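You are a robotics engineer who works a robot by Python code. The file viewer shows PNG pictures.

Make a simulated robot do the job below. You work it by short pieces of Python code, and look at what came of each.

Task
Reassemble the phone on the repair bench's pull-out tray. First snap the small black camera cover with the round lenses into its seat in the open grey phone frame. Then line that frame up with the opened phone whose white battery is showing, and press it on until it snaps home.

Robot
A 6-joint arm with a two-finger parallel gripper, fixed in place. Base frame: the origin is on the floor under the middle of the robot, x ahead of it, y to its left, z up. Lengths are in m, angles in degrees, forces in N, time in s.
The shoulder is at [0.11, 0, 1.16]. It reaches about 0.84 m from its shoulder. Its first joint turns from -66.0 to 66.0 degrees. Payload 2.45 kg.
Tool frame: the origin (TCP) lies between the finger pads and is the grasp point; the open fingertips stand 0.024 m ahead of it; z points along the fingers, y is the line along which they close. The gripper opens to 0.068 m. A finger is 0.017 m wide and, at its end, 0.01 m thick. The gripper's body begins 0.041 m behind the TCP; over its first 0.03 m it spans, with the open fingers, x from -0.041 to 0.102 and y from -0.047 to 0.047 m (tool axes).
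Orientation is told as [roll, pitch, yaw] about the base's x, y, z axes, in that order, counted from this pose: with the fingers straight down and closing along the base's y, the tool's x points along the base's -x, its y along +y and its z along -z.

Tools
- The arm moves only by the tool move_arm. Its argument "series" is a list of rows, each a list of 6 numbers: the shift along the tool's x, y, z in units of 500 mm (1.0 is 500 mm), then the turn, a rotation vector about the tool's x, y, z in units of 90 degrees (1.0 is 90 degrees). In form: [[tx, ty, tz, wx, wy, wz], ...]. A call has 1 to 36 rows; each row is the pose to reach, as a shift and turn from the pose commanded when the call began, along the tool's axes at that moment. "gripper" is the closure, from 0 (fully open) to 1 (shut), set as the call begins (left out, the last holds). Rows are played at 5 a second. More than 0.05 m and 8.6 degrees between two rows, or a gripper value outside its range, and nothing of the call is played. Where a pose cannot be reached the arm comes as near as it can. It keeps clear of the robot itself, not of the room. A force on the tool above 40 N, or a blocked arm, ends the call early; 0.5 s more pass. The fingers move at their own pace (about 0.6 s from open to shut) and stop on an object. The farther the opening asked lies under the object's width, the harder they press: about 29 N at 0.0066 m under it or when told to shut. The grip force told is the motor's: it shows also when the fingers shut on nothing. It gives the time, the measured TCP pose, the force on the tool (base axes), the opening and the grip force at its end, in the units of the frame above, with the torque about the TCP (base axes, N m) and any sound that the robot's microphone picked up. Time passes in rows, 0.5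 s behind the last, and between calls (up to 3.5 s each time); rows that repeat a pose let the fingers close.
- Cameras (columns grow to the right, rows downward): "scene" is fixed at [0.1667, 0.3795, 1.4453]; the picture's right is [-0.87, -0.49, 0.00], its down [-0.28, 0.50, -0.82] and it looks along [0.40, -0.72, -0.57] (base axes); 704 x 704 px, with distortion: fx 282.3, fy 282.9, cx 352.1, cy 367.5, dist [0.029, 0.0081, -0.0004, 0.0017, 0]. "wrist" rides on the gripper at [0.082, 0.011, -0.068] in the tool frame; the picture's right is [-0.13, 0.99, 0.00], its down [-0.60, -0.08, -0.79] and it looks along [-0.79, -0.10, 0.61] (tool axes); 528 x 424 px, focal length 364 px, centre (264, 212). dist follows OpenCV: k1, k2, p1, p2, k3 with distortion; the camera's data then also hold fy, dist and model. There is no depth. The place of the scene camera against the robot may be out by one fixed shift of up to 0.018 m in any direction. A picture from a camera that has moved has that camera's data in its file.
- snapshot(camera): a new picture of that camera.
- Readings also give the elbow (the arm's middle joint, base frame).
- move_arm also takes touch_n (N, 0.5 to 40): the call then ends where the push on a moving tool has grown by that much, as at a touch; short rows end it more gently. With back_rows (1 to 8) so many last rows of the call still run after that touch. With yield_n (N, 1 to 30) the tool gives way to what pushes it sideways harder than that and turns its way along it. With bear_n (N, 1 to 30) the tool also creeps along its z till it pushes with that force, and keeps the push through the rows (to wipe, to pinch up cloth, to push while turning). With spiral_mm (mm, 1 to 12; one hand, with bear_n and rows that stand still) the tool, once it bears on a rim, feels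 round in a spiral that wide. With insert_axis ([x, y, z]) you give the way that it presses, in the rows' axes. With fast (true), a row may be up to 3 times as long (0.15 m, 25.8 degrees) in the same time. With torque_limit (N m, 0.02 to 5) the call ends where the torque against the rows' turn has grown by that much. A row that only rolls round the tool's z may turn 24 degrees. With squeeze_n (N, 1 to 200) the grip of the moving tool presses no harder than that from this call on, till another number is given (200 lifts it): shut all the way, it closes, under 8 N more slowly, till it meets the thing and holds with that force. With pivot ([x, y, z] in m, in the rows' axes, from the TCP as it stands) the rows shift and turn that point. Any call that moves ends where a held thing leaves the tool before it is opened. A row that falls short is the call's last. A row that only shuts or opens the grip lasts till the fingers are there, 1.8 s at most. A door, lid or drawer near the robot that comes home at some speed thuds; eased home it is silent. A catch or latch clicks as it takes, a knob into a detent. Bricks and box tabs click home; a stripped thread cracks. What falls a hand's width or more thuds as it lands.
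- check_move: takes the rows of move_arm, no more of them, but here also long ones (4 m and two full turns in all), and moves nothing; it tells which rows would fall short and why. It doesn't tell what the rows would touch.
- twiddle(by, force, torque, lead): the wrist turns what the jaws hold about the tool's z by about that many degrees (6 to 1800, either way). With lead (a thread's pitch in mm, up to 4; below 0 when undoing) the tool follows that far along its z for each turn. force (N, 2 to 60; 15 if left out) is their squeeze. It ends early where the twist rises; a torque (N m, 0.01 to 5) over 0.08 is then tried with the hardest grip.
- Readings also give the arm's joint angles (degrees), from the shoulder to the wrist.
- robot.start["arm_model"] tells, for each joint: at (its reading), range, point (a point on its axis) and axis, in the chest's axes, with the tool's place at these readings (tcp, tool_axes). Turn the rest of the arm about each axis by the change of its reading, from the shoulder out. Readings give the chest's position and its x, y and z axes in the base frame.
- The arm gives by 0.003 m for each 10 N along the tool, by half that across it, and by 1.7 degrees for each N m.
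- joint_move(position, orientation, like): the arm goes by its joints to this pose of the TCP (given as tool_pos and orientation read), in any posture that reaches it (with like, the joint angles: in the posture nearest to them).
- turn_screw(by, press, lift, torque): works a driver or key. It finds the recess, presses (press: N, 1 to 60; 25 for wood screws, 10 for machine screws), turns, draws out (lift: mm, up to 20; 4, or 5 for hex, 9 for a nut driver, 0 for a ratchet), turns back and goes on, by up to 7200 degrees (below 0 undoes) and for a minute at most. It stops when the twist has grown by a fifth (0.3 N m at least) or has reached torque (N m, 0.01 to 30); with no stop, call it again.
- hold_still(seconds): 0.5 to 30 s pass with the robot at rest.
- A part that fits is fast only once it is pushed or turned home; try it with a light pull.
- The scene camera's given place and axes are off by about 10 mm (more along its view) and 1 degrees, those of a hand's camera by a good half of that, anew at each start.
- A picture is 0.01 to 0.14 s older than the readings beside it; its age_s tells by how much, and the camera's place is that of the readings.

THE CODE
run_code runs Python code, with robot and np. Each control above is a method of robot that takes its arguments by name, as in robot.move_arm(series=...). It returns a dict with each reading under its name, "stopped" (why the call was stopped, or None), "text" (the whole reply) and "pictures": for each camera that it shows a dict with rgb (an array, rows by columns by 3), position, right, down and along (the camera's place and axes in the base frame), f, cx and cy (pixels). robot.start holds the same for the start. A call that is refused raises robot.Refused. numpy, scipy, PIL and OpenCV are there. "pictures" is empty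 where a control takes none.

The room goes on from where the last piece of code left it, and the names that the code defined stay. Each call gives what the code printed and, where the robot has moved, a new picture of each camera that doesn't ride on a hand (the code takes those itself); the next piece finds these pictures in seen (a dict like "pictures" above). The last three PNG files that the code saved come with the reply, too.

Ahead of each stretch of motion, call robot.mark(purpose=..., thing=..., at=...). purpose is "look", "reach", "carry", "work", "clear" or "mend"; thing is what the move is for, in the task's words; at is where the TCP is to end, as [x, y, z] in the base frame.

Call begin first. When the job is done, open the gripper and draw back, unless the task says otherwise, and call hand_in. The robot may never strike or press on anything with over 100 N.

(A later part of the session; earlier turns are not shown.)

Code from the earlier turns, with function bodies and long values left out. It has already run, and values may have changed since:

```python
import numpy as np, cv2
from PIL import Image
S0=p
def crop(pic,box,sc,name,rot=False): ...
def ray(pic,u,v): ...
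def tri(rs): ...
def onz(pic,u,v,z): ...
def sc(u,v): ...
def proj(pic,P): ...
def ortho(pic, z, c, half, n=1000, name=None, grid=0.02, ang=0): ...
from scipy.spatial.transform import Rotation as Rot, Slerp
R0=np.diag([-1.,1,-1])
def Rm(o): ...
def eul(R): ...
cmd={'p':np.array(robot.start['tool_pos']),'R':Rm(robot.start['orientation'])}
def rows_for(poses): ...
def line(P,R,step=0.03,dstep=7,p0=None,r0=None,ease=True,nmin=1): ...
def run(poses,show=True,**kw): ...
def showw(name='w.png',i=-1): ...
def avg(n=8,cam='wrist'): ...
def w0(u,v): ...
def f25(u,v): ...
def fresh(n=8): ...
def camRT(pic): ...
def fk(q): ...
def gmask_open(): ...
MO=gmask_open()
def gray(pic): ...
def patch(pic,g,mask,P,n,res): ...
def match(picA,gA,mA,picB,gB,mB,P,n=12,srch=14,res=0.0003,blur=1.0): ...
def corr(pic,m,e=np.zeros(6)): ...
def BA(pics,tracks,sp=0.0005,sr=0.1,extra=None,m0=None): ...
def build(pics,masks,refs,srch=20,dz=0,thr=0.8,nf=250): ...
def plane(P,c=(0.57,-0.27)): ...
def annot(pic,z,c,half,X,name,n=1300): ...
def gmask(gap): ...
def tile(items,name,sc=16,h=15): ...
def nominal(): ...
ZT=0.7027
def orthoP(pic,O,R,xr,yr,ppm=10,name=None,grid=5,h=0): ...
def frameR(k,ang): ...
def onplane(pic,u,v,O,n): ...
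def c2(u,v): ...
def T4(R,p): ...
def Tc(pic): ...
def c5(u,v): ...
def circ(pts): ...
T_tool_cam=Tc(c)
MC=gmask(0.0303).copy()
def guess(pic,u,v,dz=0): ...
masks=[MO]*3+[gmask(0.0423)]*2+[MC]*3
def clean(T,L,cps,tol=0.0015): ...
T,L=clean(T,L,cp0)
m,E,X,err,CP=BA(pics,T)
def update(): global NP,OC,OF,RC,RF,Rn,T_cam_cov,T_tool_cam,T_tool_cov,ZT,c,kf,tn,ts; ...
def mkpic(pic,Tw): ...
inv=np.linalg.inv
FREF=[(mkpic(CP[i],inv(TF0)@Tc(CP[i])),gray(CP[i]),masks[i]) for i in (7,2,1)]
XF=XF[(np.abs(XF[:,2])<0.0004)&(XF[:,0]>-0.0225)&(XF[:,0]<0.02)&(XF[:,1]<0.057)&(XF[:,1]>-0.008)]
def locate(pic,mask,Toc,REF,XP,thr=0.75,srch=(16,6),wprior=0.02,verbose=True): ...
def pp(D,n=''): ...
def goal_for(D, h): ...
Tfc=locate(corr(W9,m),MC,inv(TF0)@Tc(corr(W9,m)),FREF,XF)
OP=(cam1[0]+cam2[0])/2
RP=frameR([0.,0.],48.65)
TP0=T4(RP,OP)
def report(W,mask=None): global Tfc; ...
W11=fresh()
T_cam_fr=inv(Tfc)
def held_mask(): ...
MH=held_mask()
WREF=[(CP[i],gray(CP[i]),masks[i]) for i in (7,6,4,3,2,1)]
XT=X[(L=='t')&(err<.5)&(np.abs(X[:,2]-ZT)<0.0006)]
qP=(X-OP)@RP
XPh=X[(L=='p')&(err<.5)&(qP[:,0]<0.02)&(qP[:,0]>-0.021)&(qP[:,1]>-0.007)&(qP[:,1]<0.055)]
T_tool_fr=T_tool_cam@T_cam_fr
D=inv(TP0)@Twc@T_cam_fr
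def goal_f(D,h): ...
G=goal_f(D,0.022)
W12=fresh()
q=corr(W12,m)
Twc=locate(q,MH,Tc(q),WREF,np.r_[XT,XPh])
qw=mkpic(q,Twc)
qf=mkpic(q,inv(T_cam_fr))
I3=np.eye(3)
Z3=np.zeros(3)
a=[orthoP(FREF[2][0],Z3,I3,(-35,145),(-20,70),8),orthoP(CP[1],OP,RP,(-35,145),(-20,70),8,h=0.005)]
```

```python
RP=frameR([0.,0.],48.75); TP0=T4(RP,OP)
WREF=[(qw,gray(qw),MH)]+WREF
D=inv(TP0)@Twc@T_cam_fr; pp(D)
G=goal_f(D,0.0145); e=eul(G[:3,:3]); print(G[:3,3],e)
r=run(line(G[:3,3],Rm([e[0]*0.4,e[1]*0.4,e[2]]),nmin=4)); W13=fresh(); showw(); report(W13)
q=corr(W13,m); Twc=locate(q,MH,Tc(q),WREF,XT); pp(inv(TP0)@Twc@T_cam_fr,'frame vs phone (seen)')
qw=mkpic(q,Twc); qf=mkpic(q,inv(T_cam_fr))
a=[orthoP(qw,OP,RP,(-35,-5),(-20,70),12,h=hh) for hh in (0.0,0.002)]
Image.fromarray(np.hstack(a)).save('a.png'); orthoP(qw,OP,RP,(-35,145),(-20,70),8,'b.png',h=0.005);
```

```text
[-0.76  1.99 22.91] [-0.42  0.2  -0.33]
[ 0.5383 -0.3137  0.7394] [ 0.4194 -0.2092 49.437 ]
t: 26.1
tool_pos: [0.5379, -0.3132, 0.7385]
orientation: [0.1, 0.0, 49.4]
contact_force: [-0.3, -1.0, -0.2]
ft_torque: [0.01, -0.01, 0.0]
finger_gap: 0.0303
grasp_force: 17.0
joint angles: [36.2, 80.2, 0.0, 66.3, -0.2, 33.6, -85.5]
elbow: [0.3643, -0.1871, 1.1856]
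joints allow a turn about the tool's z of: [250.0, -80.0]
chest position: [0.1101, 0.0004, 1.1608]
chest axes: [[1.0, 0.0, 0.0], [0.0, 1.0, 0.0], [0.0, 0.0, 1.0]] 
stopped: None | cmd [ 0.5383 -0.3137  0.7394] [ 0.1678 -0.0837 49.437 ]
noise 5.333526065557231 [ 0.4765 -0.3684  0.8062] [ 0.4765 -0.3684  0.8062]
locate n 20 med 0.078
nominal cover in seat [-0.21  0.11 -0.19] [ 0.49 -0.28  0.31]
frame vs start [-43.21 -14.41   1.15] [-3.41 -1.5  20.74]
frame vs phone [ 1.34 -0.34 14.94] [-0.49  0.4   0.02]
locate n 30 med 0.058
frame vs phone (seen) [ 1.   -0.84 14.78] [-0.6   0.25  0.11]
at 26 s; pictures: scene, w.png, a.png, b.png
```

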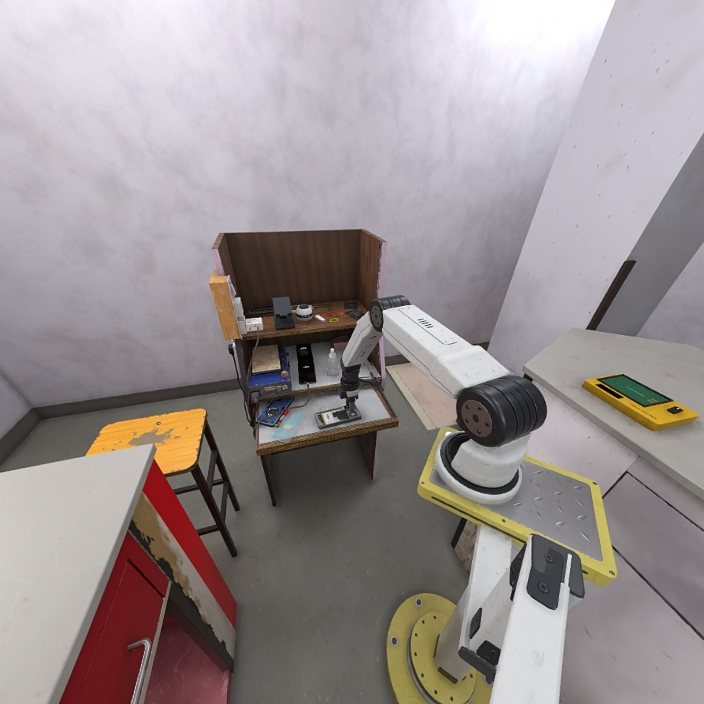

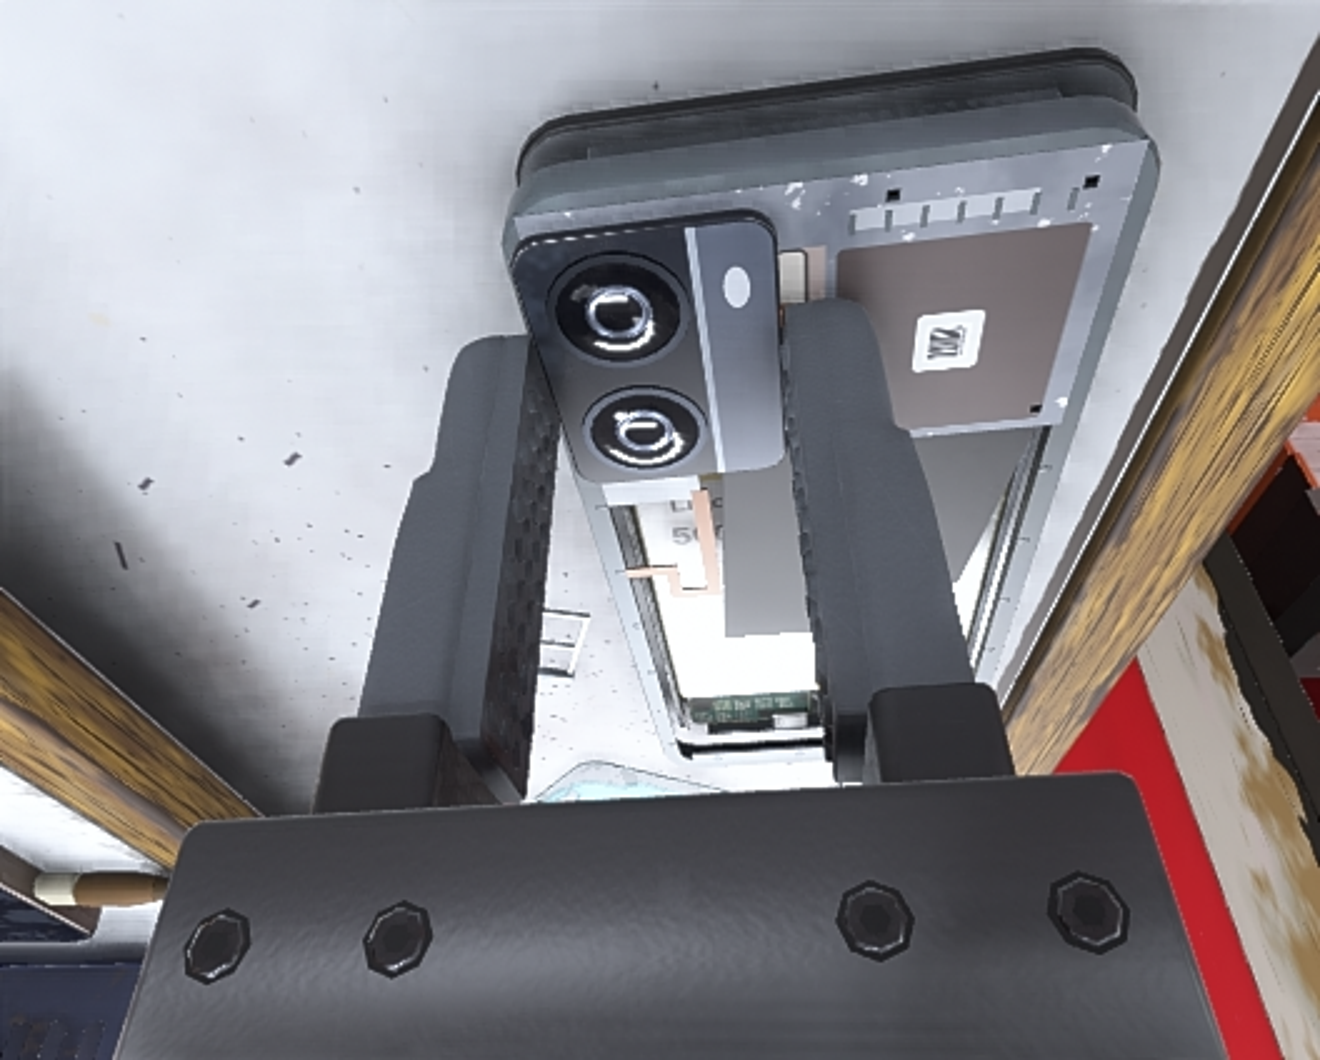

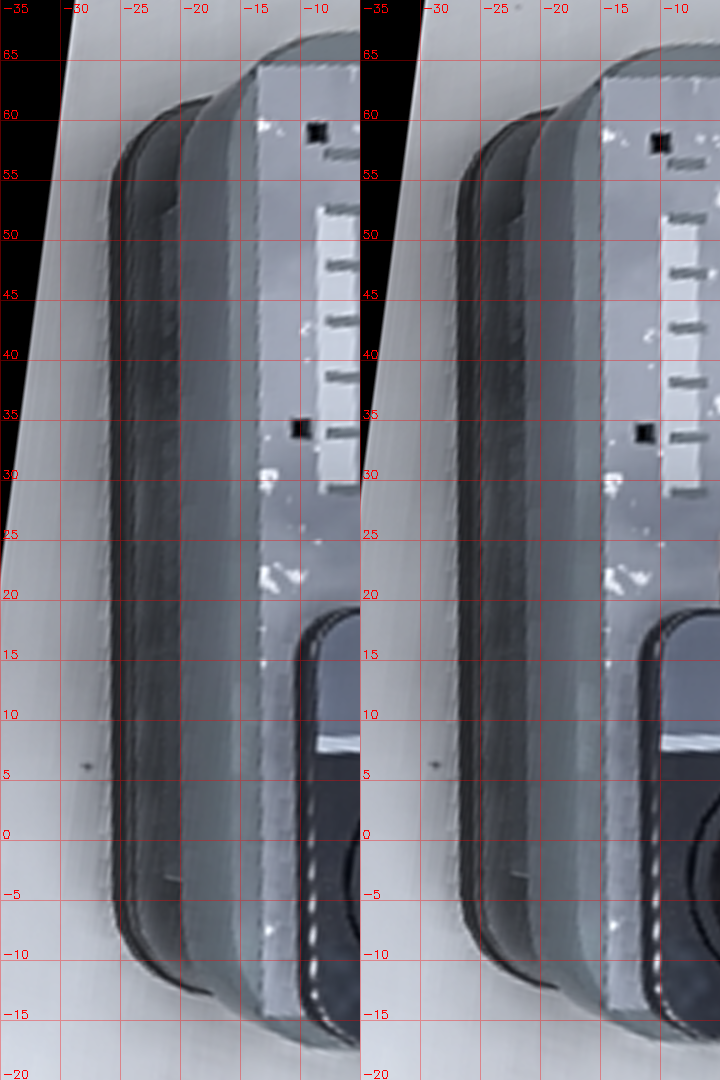

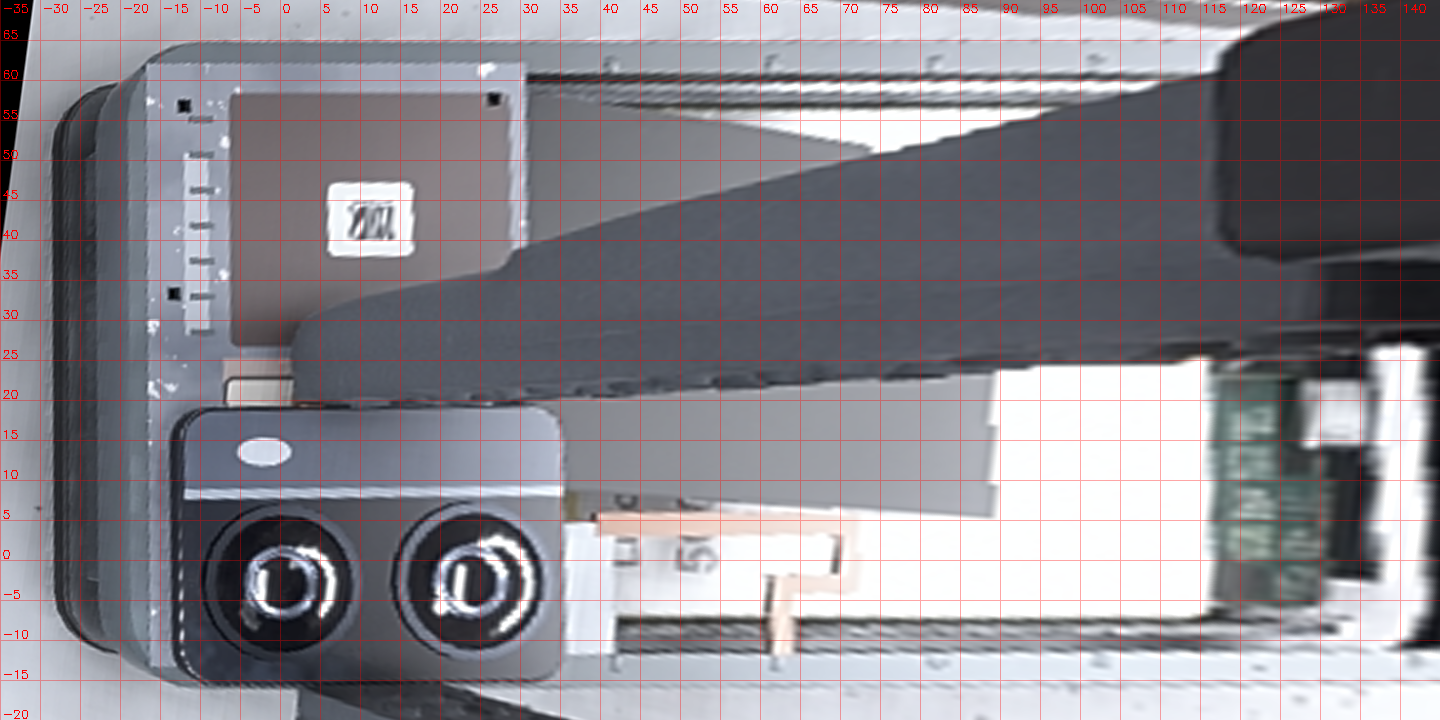

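```python
D=T4(Rot.from_rotvec([-0.35,0.15,0.08],degrees=True).as_matrix(),[0.0008,-0.0006,0.0148])
G=goal_f(D,0.014); print(G[:3,3],eul(G[:3,:3]))
ps=[(G[:3,3]-[0,0,d],G[:3,:3]) for d in np.arange(0,0.0091,0.0007)]
r=run(ps,touch_n=3); W14=fresh(); showw(); report(W14)
q=corr(W14,m); Twc=locate(q,MH,Tc(q),WREF,XT); pp(inv(TP0)@Twc@T_cam_fr,'frame vs phone (seen)');pp(inv(TP0)@Twc@inv(Tfc),'frame vs phone (seen, new)')
qw=mkpic(q,Twc)
a=[orthoP(qw,OP,RP,(-35,-5),(-20,70),12,h=hh) for hh in (0.0,0.002)]
Image.fromarray(np.hstack(a)).save('a.png'); orthoP(qw,OP,RP,(-35,145),(-20,70),8,'b.png',h=0.005);
```

```text
[ 0.5374 -0.3141  0.7386] [ 0.5157 -0.2382 49.3557]
t: 29.0
tool_pos: [0.5368, -0.3144, 0.7325]
orientation: [0.4, -0.1, 49.4]
contact_force: [0.2, -0.1, 1.2]
ft_torque: [-0.01, -0.03, -0.01]
finger_gap: 0.0303
grasp_force: 16.7
joint angles: [36.4, 81.2, 0.0, 65.3, 0.2, 33.9, -86.0]
elbow: [0.3639, -0.1875, 1.1815]
joints allow a turn about the tool's z of: [260.0, -80.0]
chest position: [0.1101, 0.0004, 1.1608]
chest axes: [[1.0, 0.0, 0.0], [0.0, 1.0, 0.0], [0.0, 0.0, 1.0]]
heard: snap
stopped in row 12: the force on the tool changed by as much as was asked; the commanded pose now lies on the row's line, as far along as the tool got 
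stopped: stopped in row 12: the force on the tool changed by as much as was asked; the commanded pose now lies on the row's line, as far along as the tool got | cmd [ 0.5368 -0.3144  0.7325] [ 0.4 -0.1 49.4]
noise 4.507782678250992 [ 0.4745 -0.3696  0.8005] [ 0.4745 -0.3696  0.8005]
locate n 21 med 0.099
nominal cover in seat [-0.27  0.09 -0.08] [0.68 0.03 0.3 ]
frame vs start [-45.15 -14.06  -4.51] [-3.1  -1.99 20.74]
frame vs phone [-0.47  0.98  9.37] [-0.28 -0.14 -0.  ]
locate n 30 med 0.091
frame vs phone (seen) [-0.5   0.36  8.44] [-0.12  0.04  0.1 ]
frame vs phone (seen, new) [-0.53  0.35  8.54] [-0.47 -0.13  0.13]
at 29 s; pictures: scene, w.png, a.png, b.png
```

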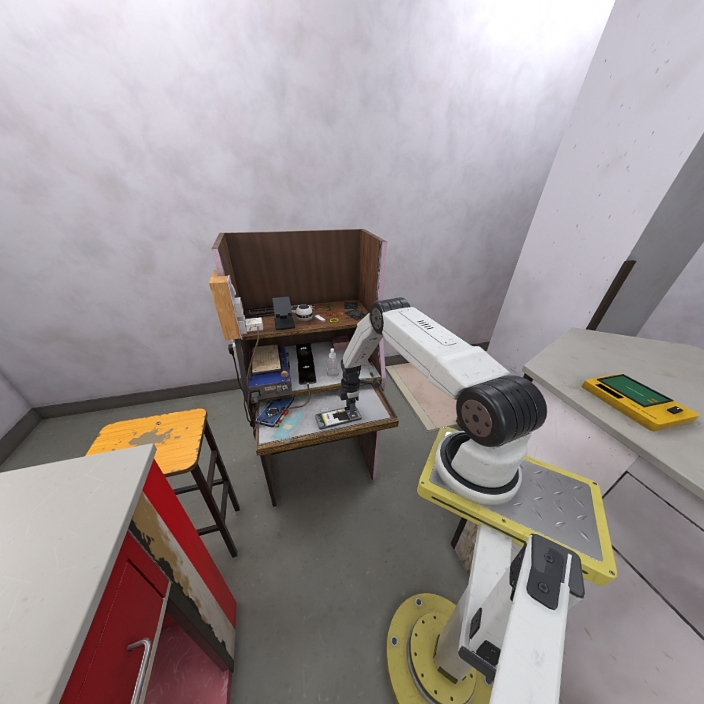

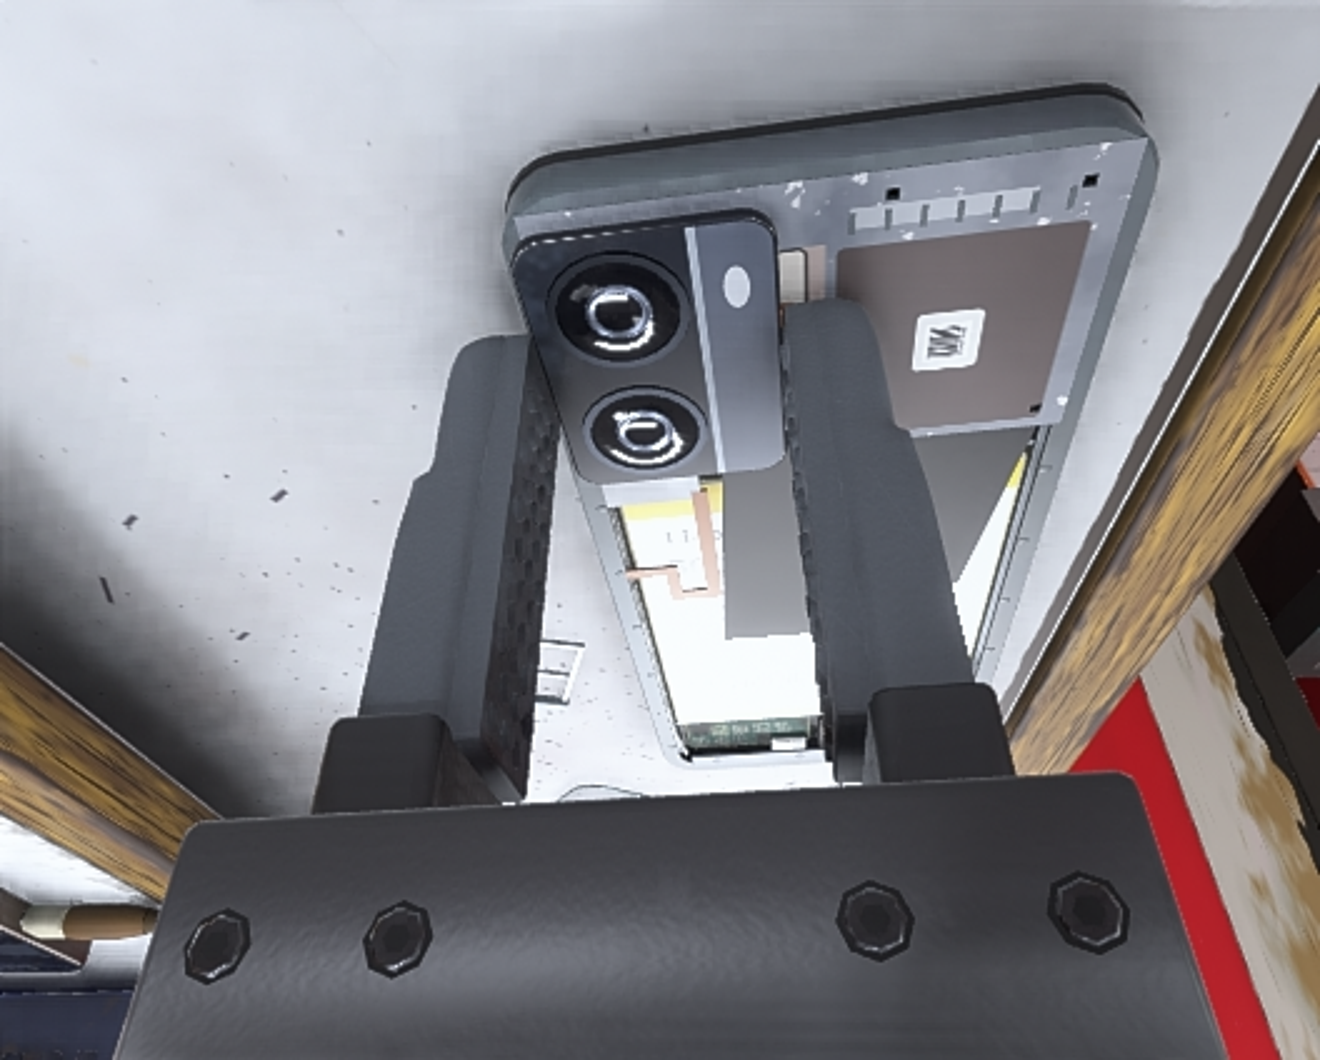

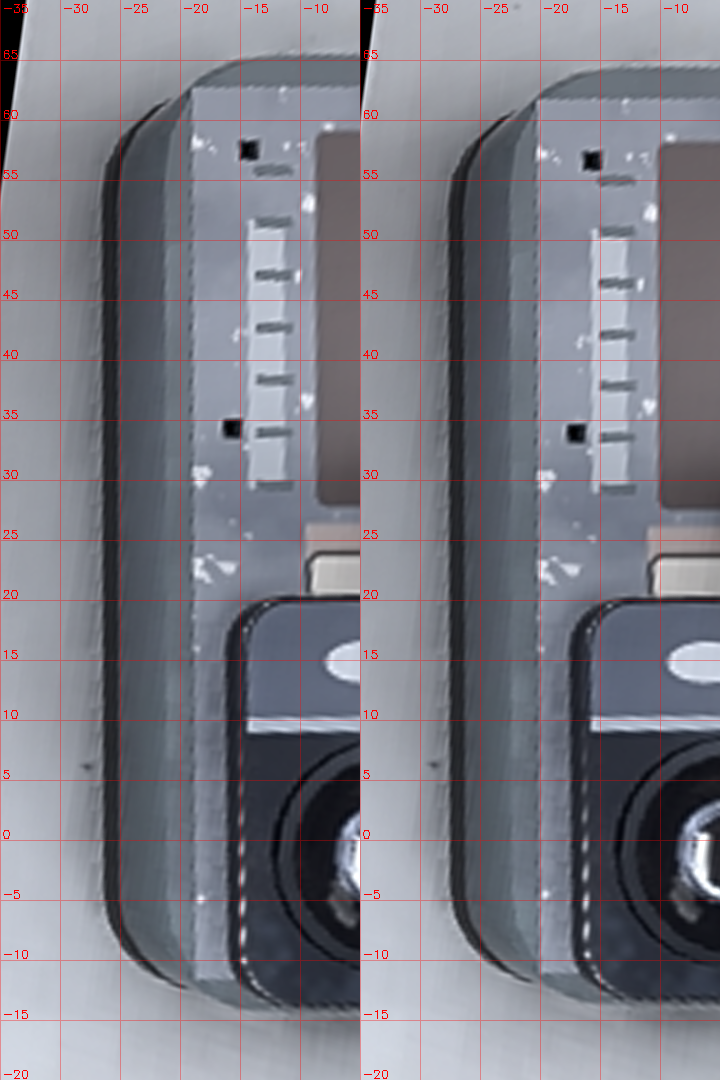

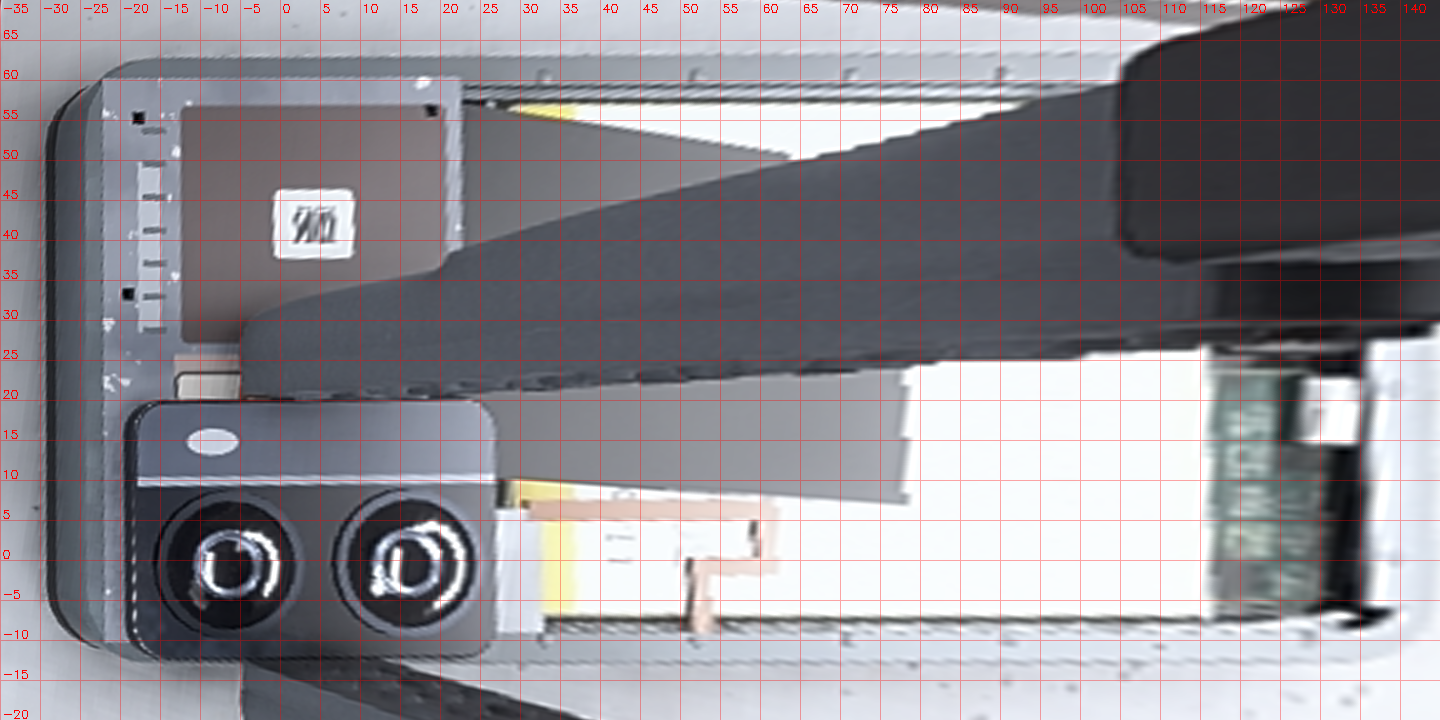

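```python
cmd['p']=np.array([G[0,3],G[1,3],0.7327]);cmd['R']=G[:3,:3]
p0=cmd['p'].copy();R1=cmd['R'].copy()
robot.mark(purpose='work',thing='open grey phone frame',at=[float(p0[0]),float(p0[1]),float(p0[2]-0.001)])
r=run([(p0-[0,0,d],R1) for d in (0.001,0.002,0.003,0.0035)]); W15=fresh(); report(W15)
q=corr(W15,m); Twc=locate(q,MH,Tc(q),WREF,XT); pp(inv(TP0)@Twc@inv(Tfc),'frame vs phone (seen, new)')
def band(Ws,name): Image.fromarray(np.vstack([np.array(Image.fromarray(W['rgb']).crop((190,20,480,110)).resize((1450,450),Image.BICUBIC)) for W in Ws])).save(name)
band([W14,W15],'w.png')
```

```text
t: 30.0
tool_pos: [0.5364, -0.3145, 0.7331]
orientation: [0.5, -0.1, 49.6]
contact_force: [-3.0, 1.0, 9.6]
ft_torque: [0.03, 0.02, 0.01]
finger_gap: 0.0303
grasp_force: 16.9
joint angles: [36.4, 81.4, 0.0, 64.9, 0.2, 34.2, -86.0]
elbow: [0.3665, -0.1877, 1.1788]
joints allow a turn about the tool's z of: [260.0, -80.0]
chest position: [0.1099, 0.0005, 1.1608]
chest axes: [[1.0, 0.0, 0.0002], [0.0, 1.0, -0.0001], [-0.0002, 0.0001, 1.0]] 
stopped: None | cmd [ 0.5374 -0.3141  0.7292] [ 0.5157 -0.2382 49.3557]
noise 5.861878465545233 [ 0.4746 -0.3704  0.7999] [ 0.4746 -0.3704  0.7999]
locate n 20 med 0.08
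nominal cover in seat [-0.24  0.1  -0.29] [0.88 0.09 0.21]
frame vs start [-45.61 -14.78  -5.04] [-3.31 -1.98 20.92]
frame vs phone [-1.17  0.5   8.84] [-0.48 -0.1   0.18]
locate n 29 med 0.045
frame vs phone (seen, new) [-0.59 -0.11  8.59] [-0.49 -0.17  0.26]
at 30 s; pictures: scene, w.png
```

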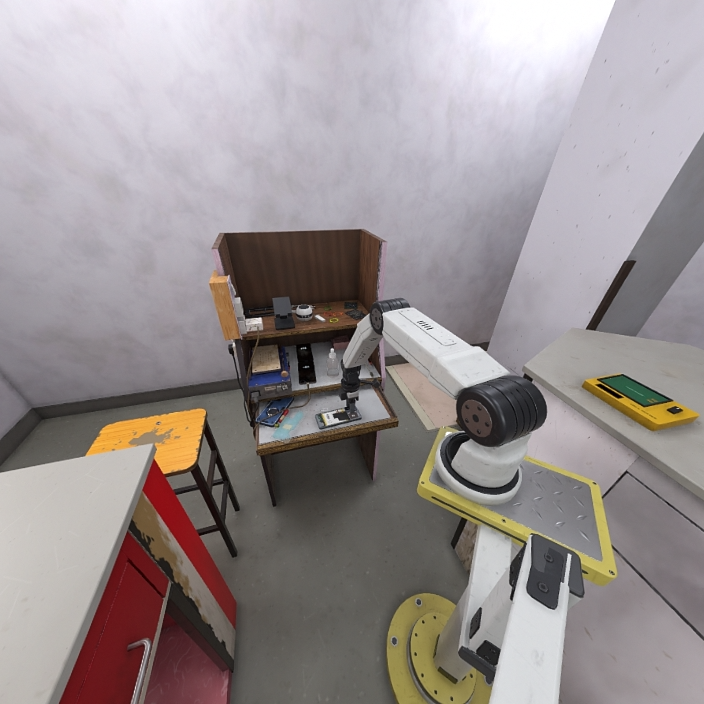

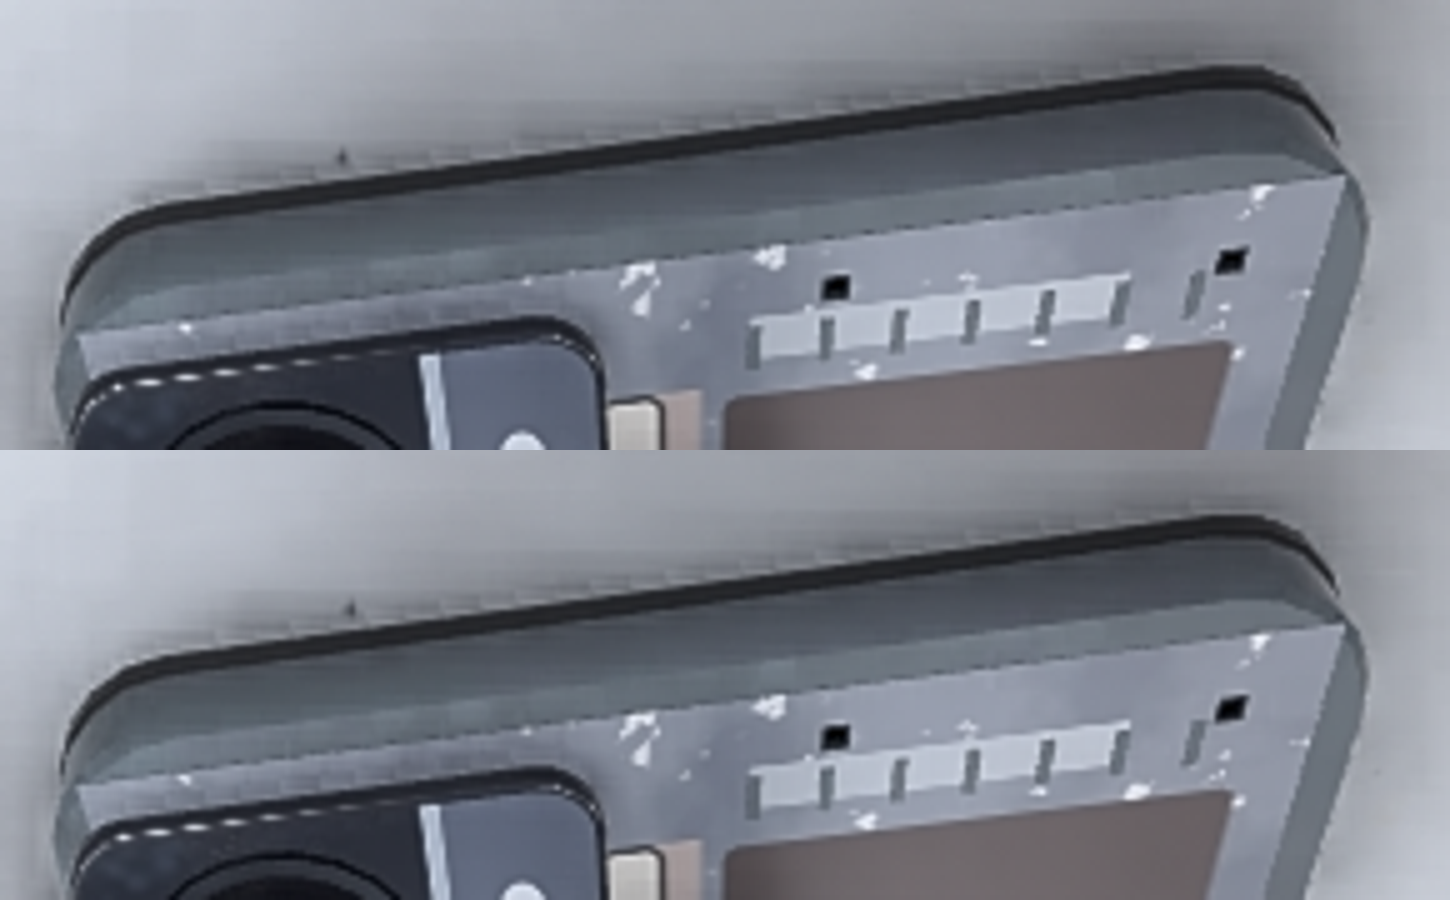

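```python
robot.mark(purpose='work',thing='open grey phone frame',at=[float(p0[0]),float(p0[1]),float(p0[2]+0.0028)])
r=run([(p0+[0,0,d],R1) for d in (-0.0015,0.0002,0.0015,0.0028)]); W16=fresh(); report(W16)
q=corr(W16,m); Twc=locate(q,MH,Tc(q),WREF,XT); pp(inv(TP0)@Twc@inv(Tfc),'frame vs phone (seen, new)')
band([W15,W16],'a.png'); showw()
```

```text
t: 31.2
tool_pos: [0.536, -0.3136, 0.7346]
orientation: [0.5, 0.1, 49.4]
contact_force: [-0.7, 0.4, -1.5]
ft_torque: [-0.06, 0.0, 0.01]
finger_gap: 0.0303
grasp_force: 16.5
joint angles: [36.3, 80.9, 0.0, 65.7, 0.0, 33.9, -85.7]
elbow: [0.3683, -0.1862, 1.1852]
joints allow a turn about the tool's z of: [260.0, -80.0]
chest position: [0.1101, 0.0004, 1.1608]
chest axes: [[1.0, 0.0, 0.0], [0.0, 1.0, 0.0], [0.0, 0.0, 1.0]] 
stopped: None | cmd [ 0.5374 -0.3141  0.7355] [ 0.5157 -0.2382 49.3557]
noise 5.639258183908999 [ 0.4743 -0.3684  0.8011] [ 0.4743 -0.3684  0.8011]
locate n 20 med 0.085
nominal cover in seat [-0.39  0.05 -0.03] [ 0.77 -0.35  0.17]
frame vs start [-45.09 -12.83  -4.4 ] [-3.29 -1.36 20.93]
frame vs phone [0.02 2.1  9.53] [-0.35  0.5   0.21]
locate n 31 med 0.064
frame vs phone (seen, new) [-0.14  1.27  9.45] [-0.5   0.36  0.29]
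at 31 s; pictures: scene, a.png, w.png
```

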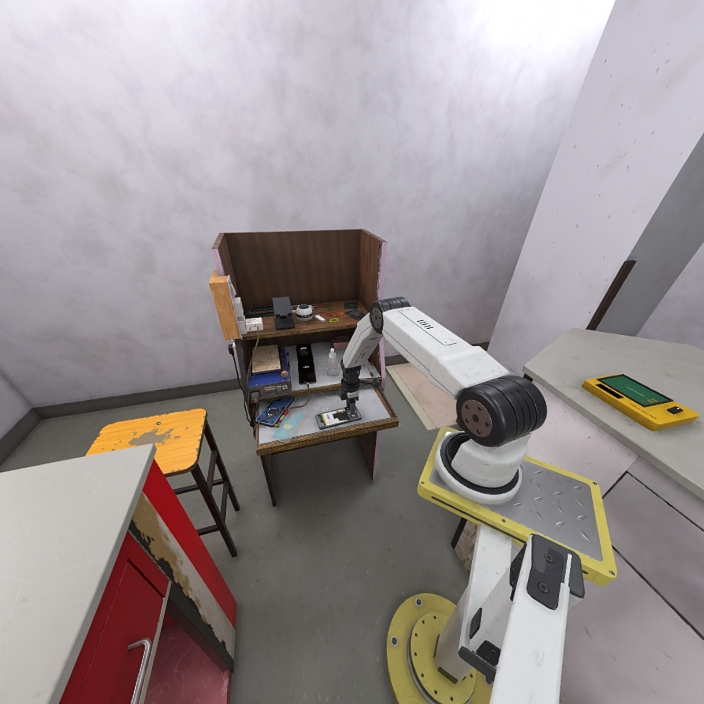

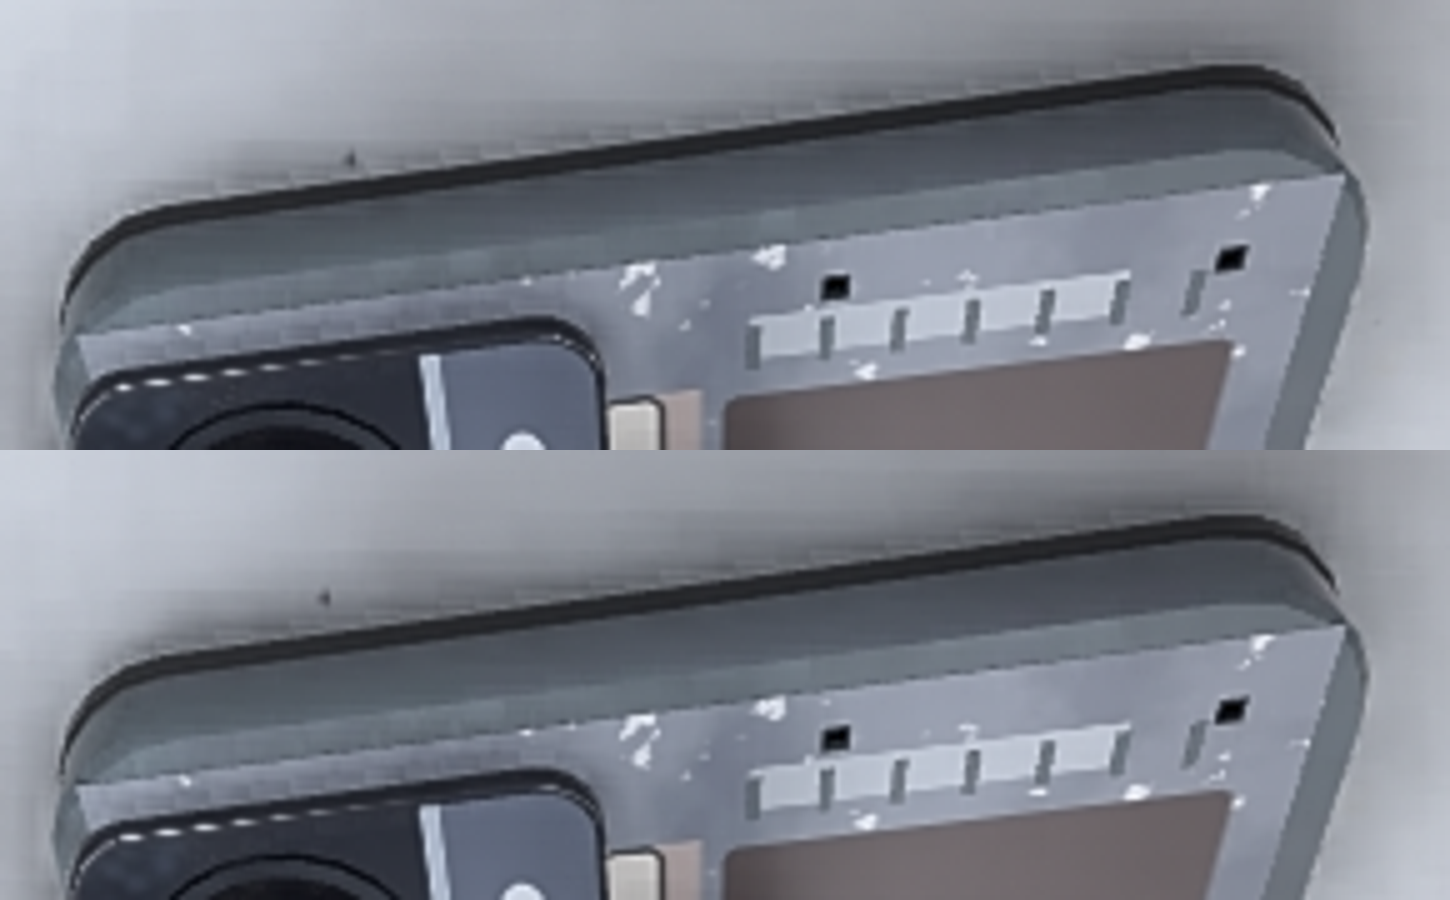

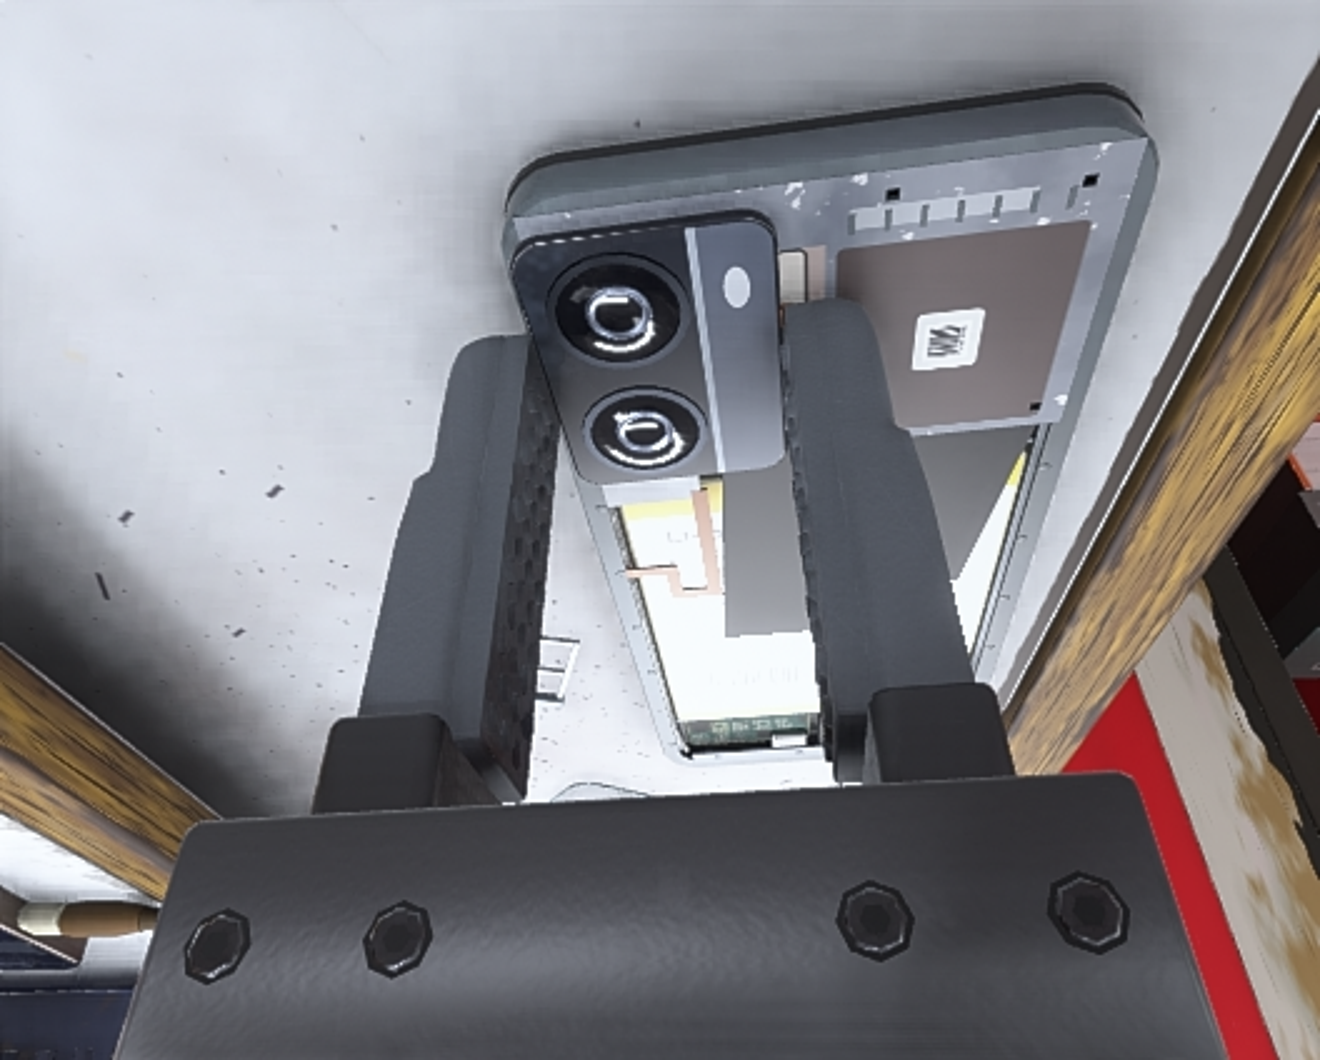

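```python
robot.mark(purpose='carry',thing='phone',at=[float(p0[0]),float(p0[1]),float(p0[2]+0.0004)])
r=run([(p0+[0,0,d],R1) for d in (0.0015,0.0004)])
Pe=np.array([0.475,-0.335,0.85])
robot.mark(purpose='clear',thing='phone',at=[float(x) for x in Pe])
ps=[(p0+[0,0,d],R1) for d in (0.0004,0.0008,0.003,0.010,0.022)]
ps+=[(p0+[-0.004,-0.0015,0.040],R1),(p0+[-0.014,-0.005,0.060],R1),(p0+[-0.028,-0.0095,0.080],R1),(p0+[-0.043,-0.0145,0.098],R1),(p0+[-0.056,-0.019,0.111],R1),(Pe,R1)]
r=run(ps,gripper=0.0); W17=fresh(); showw()
q=corr(W17,m); Tg=inv(TP0@T4(np.eye(3),[0,0,0.0085]))@Tc(q)
Tfc=locate(q,MO,Tg,FREF,XF[XF[:,1]>0.024]); pp(inv(TP0)@Tc(q)@inv(Tfc),'frame vs phone start')
S1=avg(6,'scene')
Image.fromarray(np.vstack([np.array(Image.fromarray(s['rgb']).crop((235,340,405,455)).resize((1020,690),Image.LANCZOS)) for s in (S0,S1)])).save('a.png')
```

```text
t: 31.7
tool_pos: [0.5354, -0.3136, 0.732]
orientation: [0.5, -0.2, 49.5]
contact_force: [-0.3, -0.8, -1.5]
ft_torque: [0.03, -0.06, -0.01]
finger_gap: 0.0303
grasp_force: 17.1
joint angles: [36.4, 81.2, 0.0, 65.3, 0.4, 34.0, -86.1]
elbow: [0.3658, -0.1909, 1.1803]
joints allow a turn about the tool's z of: [260.0, -80.0]
chest position: [0.1101, 0.0004, 1.1608]
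chest axes: [[1.0, 0.0, 0.0], [0.0, 1.0, 0.0], [0.0, 0.0, 1.0]] 
stopped: None | cmd [ 0.5374 -0.3141  0.7331] [ 0.5157 -0.2382 49.3557]
t: 34.8
tool_pos: [0.4741, -0.3348, 0.8501]
orientation: [0.4, -0.2, 49.5]
contact_force: [0.1, -0.2, -0.1]
ft_torque: [0.0, -0.01, -0.01]
finger_gap: 0.0682
grasp_force: 0.1
joint angles: [42.6, 58.7, 0.0, 88.4, 0.3, 33.3, -92.4]
elbow: [0.3227, -0.1918, 1.3012]
joints allow a turn about the tool's z of: [260.0, -80.0]
chest position: [0.1101, 0.0004, 1.1608]
chest axes: [[1.0, 0.0, 0.0], [0.0, 1.0, 0.0], [0.0, 0.0, 1.0]] 
stopped: None | cmd [ 0.475 -0.335  0.85 ] [ 0.5157 -0.2382 49.3557]
noise 5.127423773699766 [ 0.4124 -0.39    0.917 ] [ 0.4124 -0.39    0.917 ]
locate n 25 med 0.041
frame vs phone start [0.87 1.34 7.01] [-0.28 -0.55  0.25]
noise 0.6745871783580979 [0.1667 0.3795 1.4453] [0.1667 0.3795 1.4453]
at 35 s; pictures: scene, w.png, a.png
```

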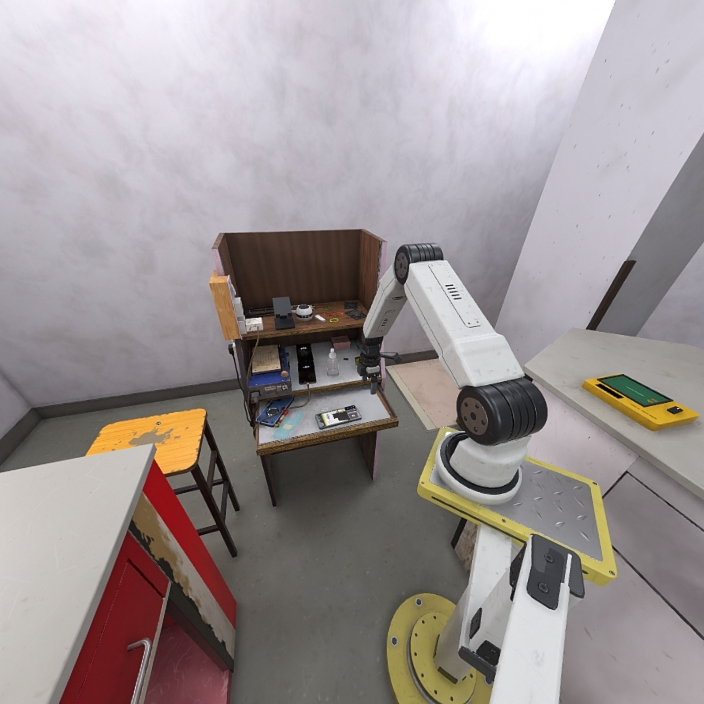

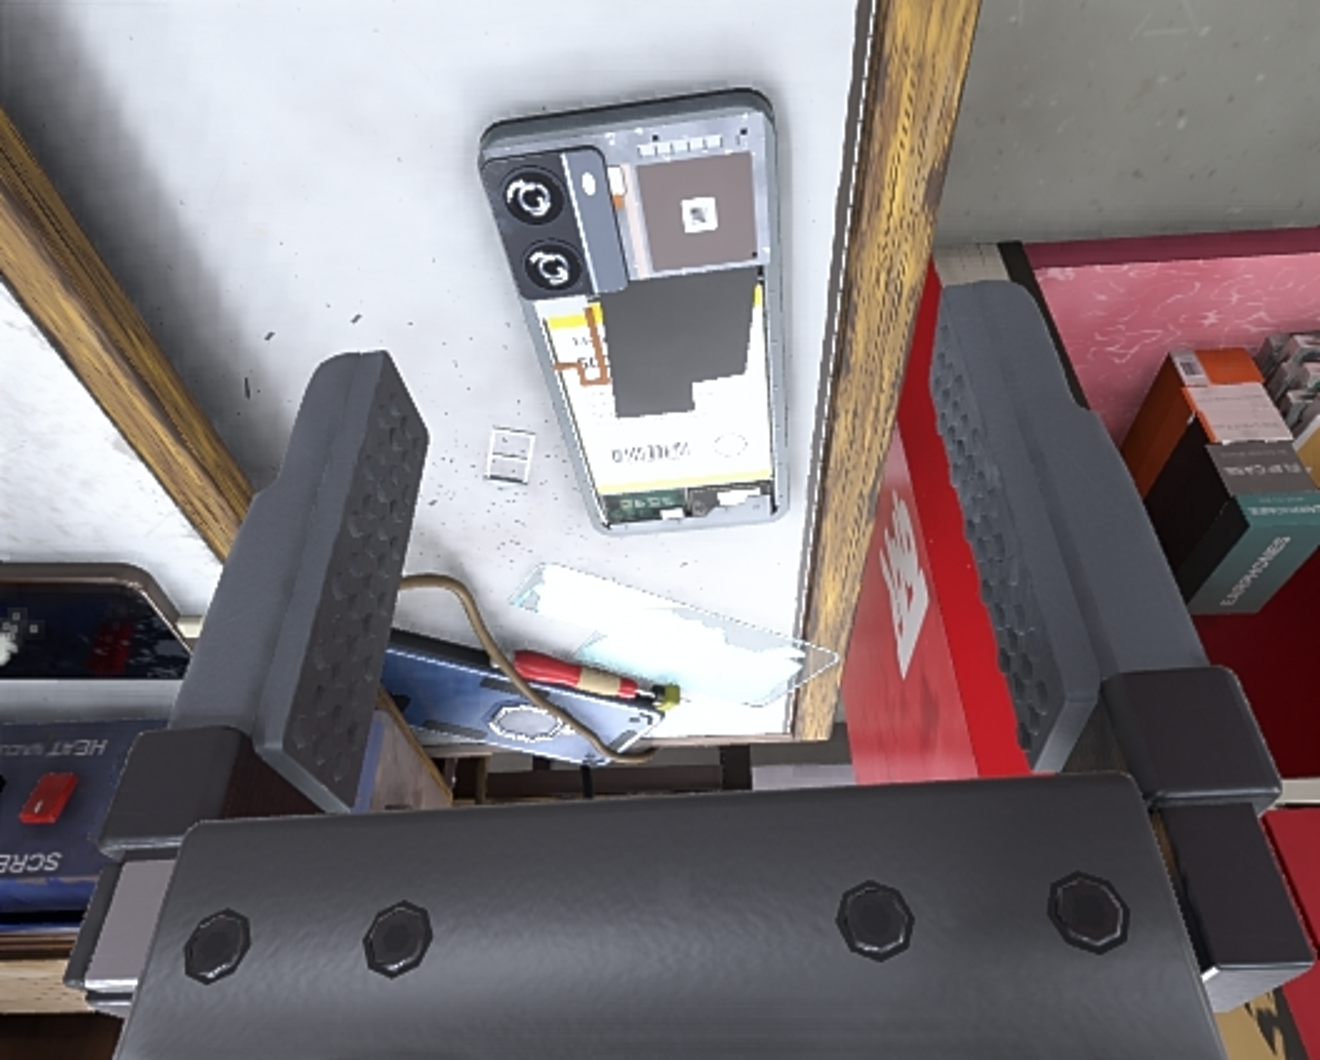

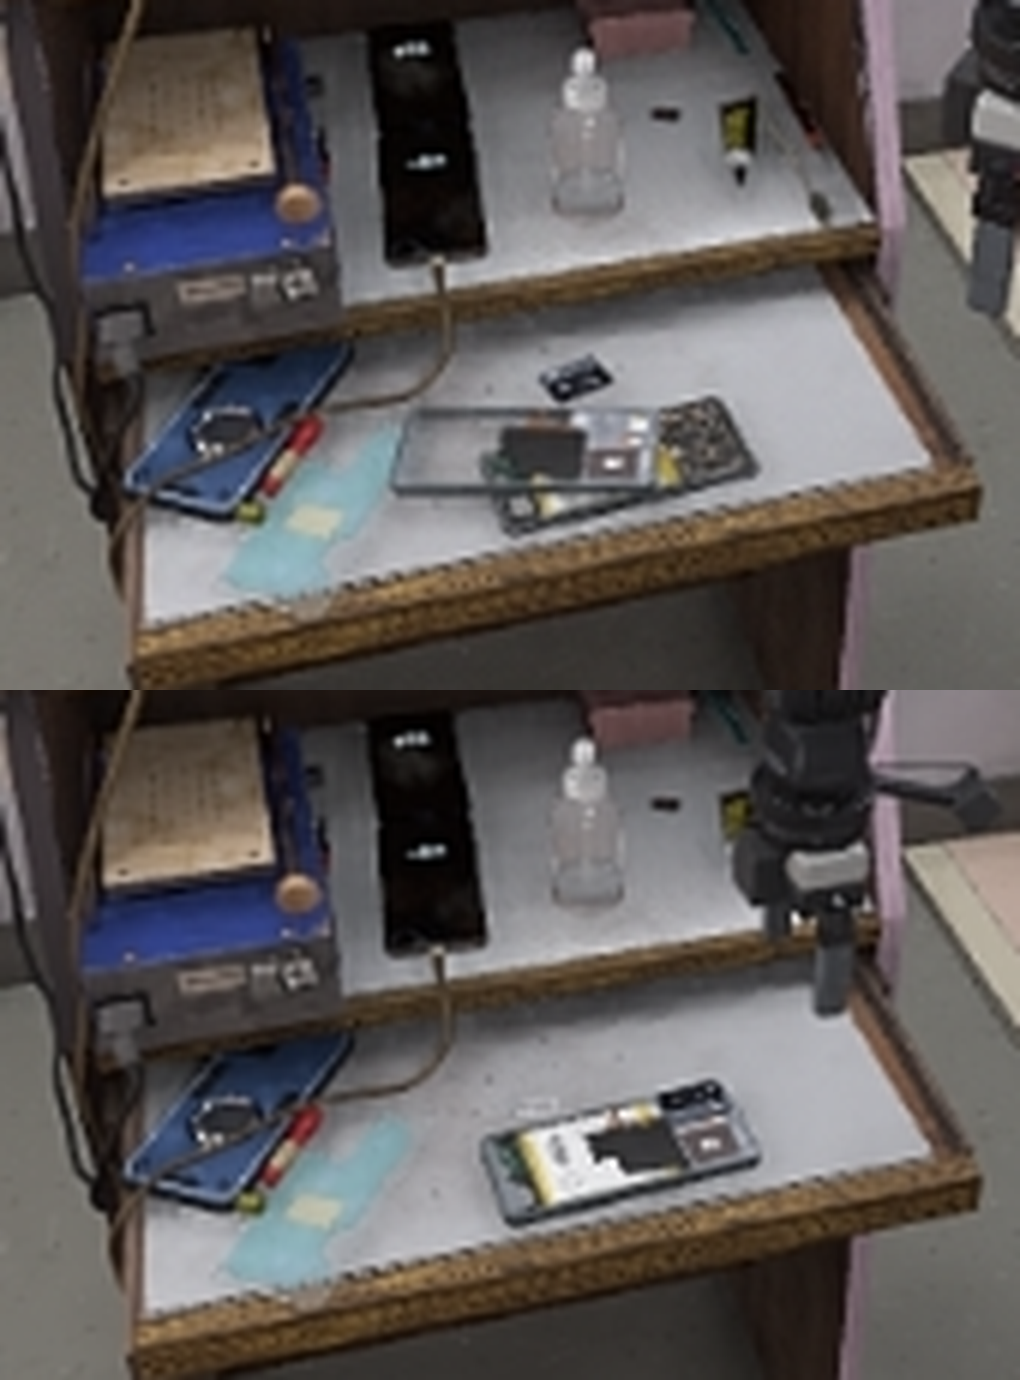

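```python
Twc=locate(q,MO,Tc(q),WREF,XT); qw=mkpic(q,Twc); pp(inv(TP0)@Twc@inv(Tfc),'frame vs phone start')
orthoP(qw,OP,RP,(-35,145),(-20,70),8,'b.png',h=0.0083);
```

```text
locate n 24 med 0.096
frame vs phone start [0.96 0.03 6.38] [-0.8  -0.59  0.3 ]
at 35 s; pictures: b.png
```

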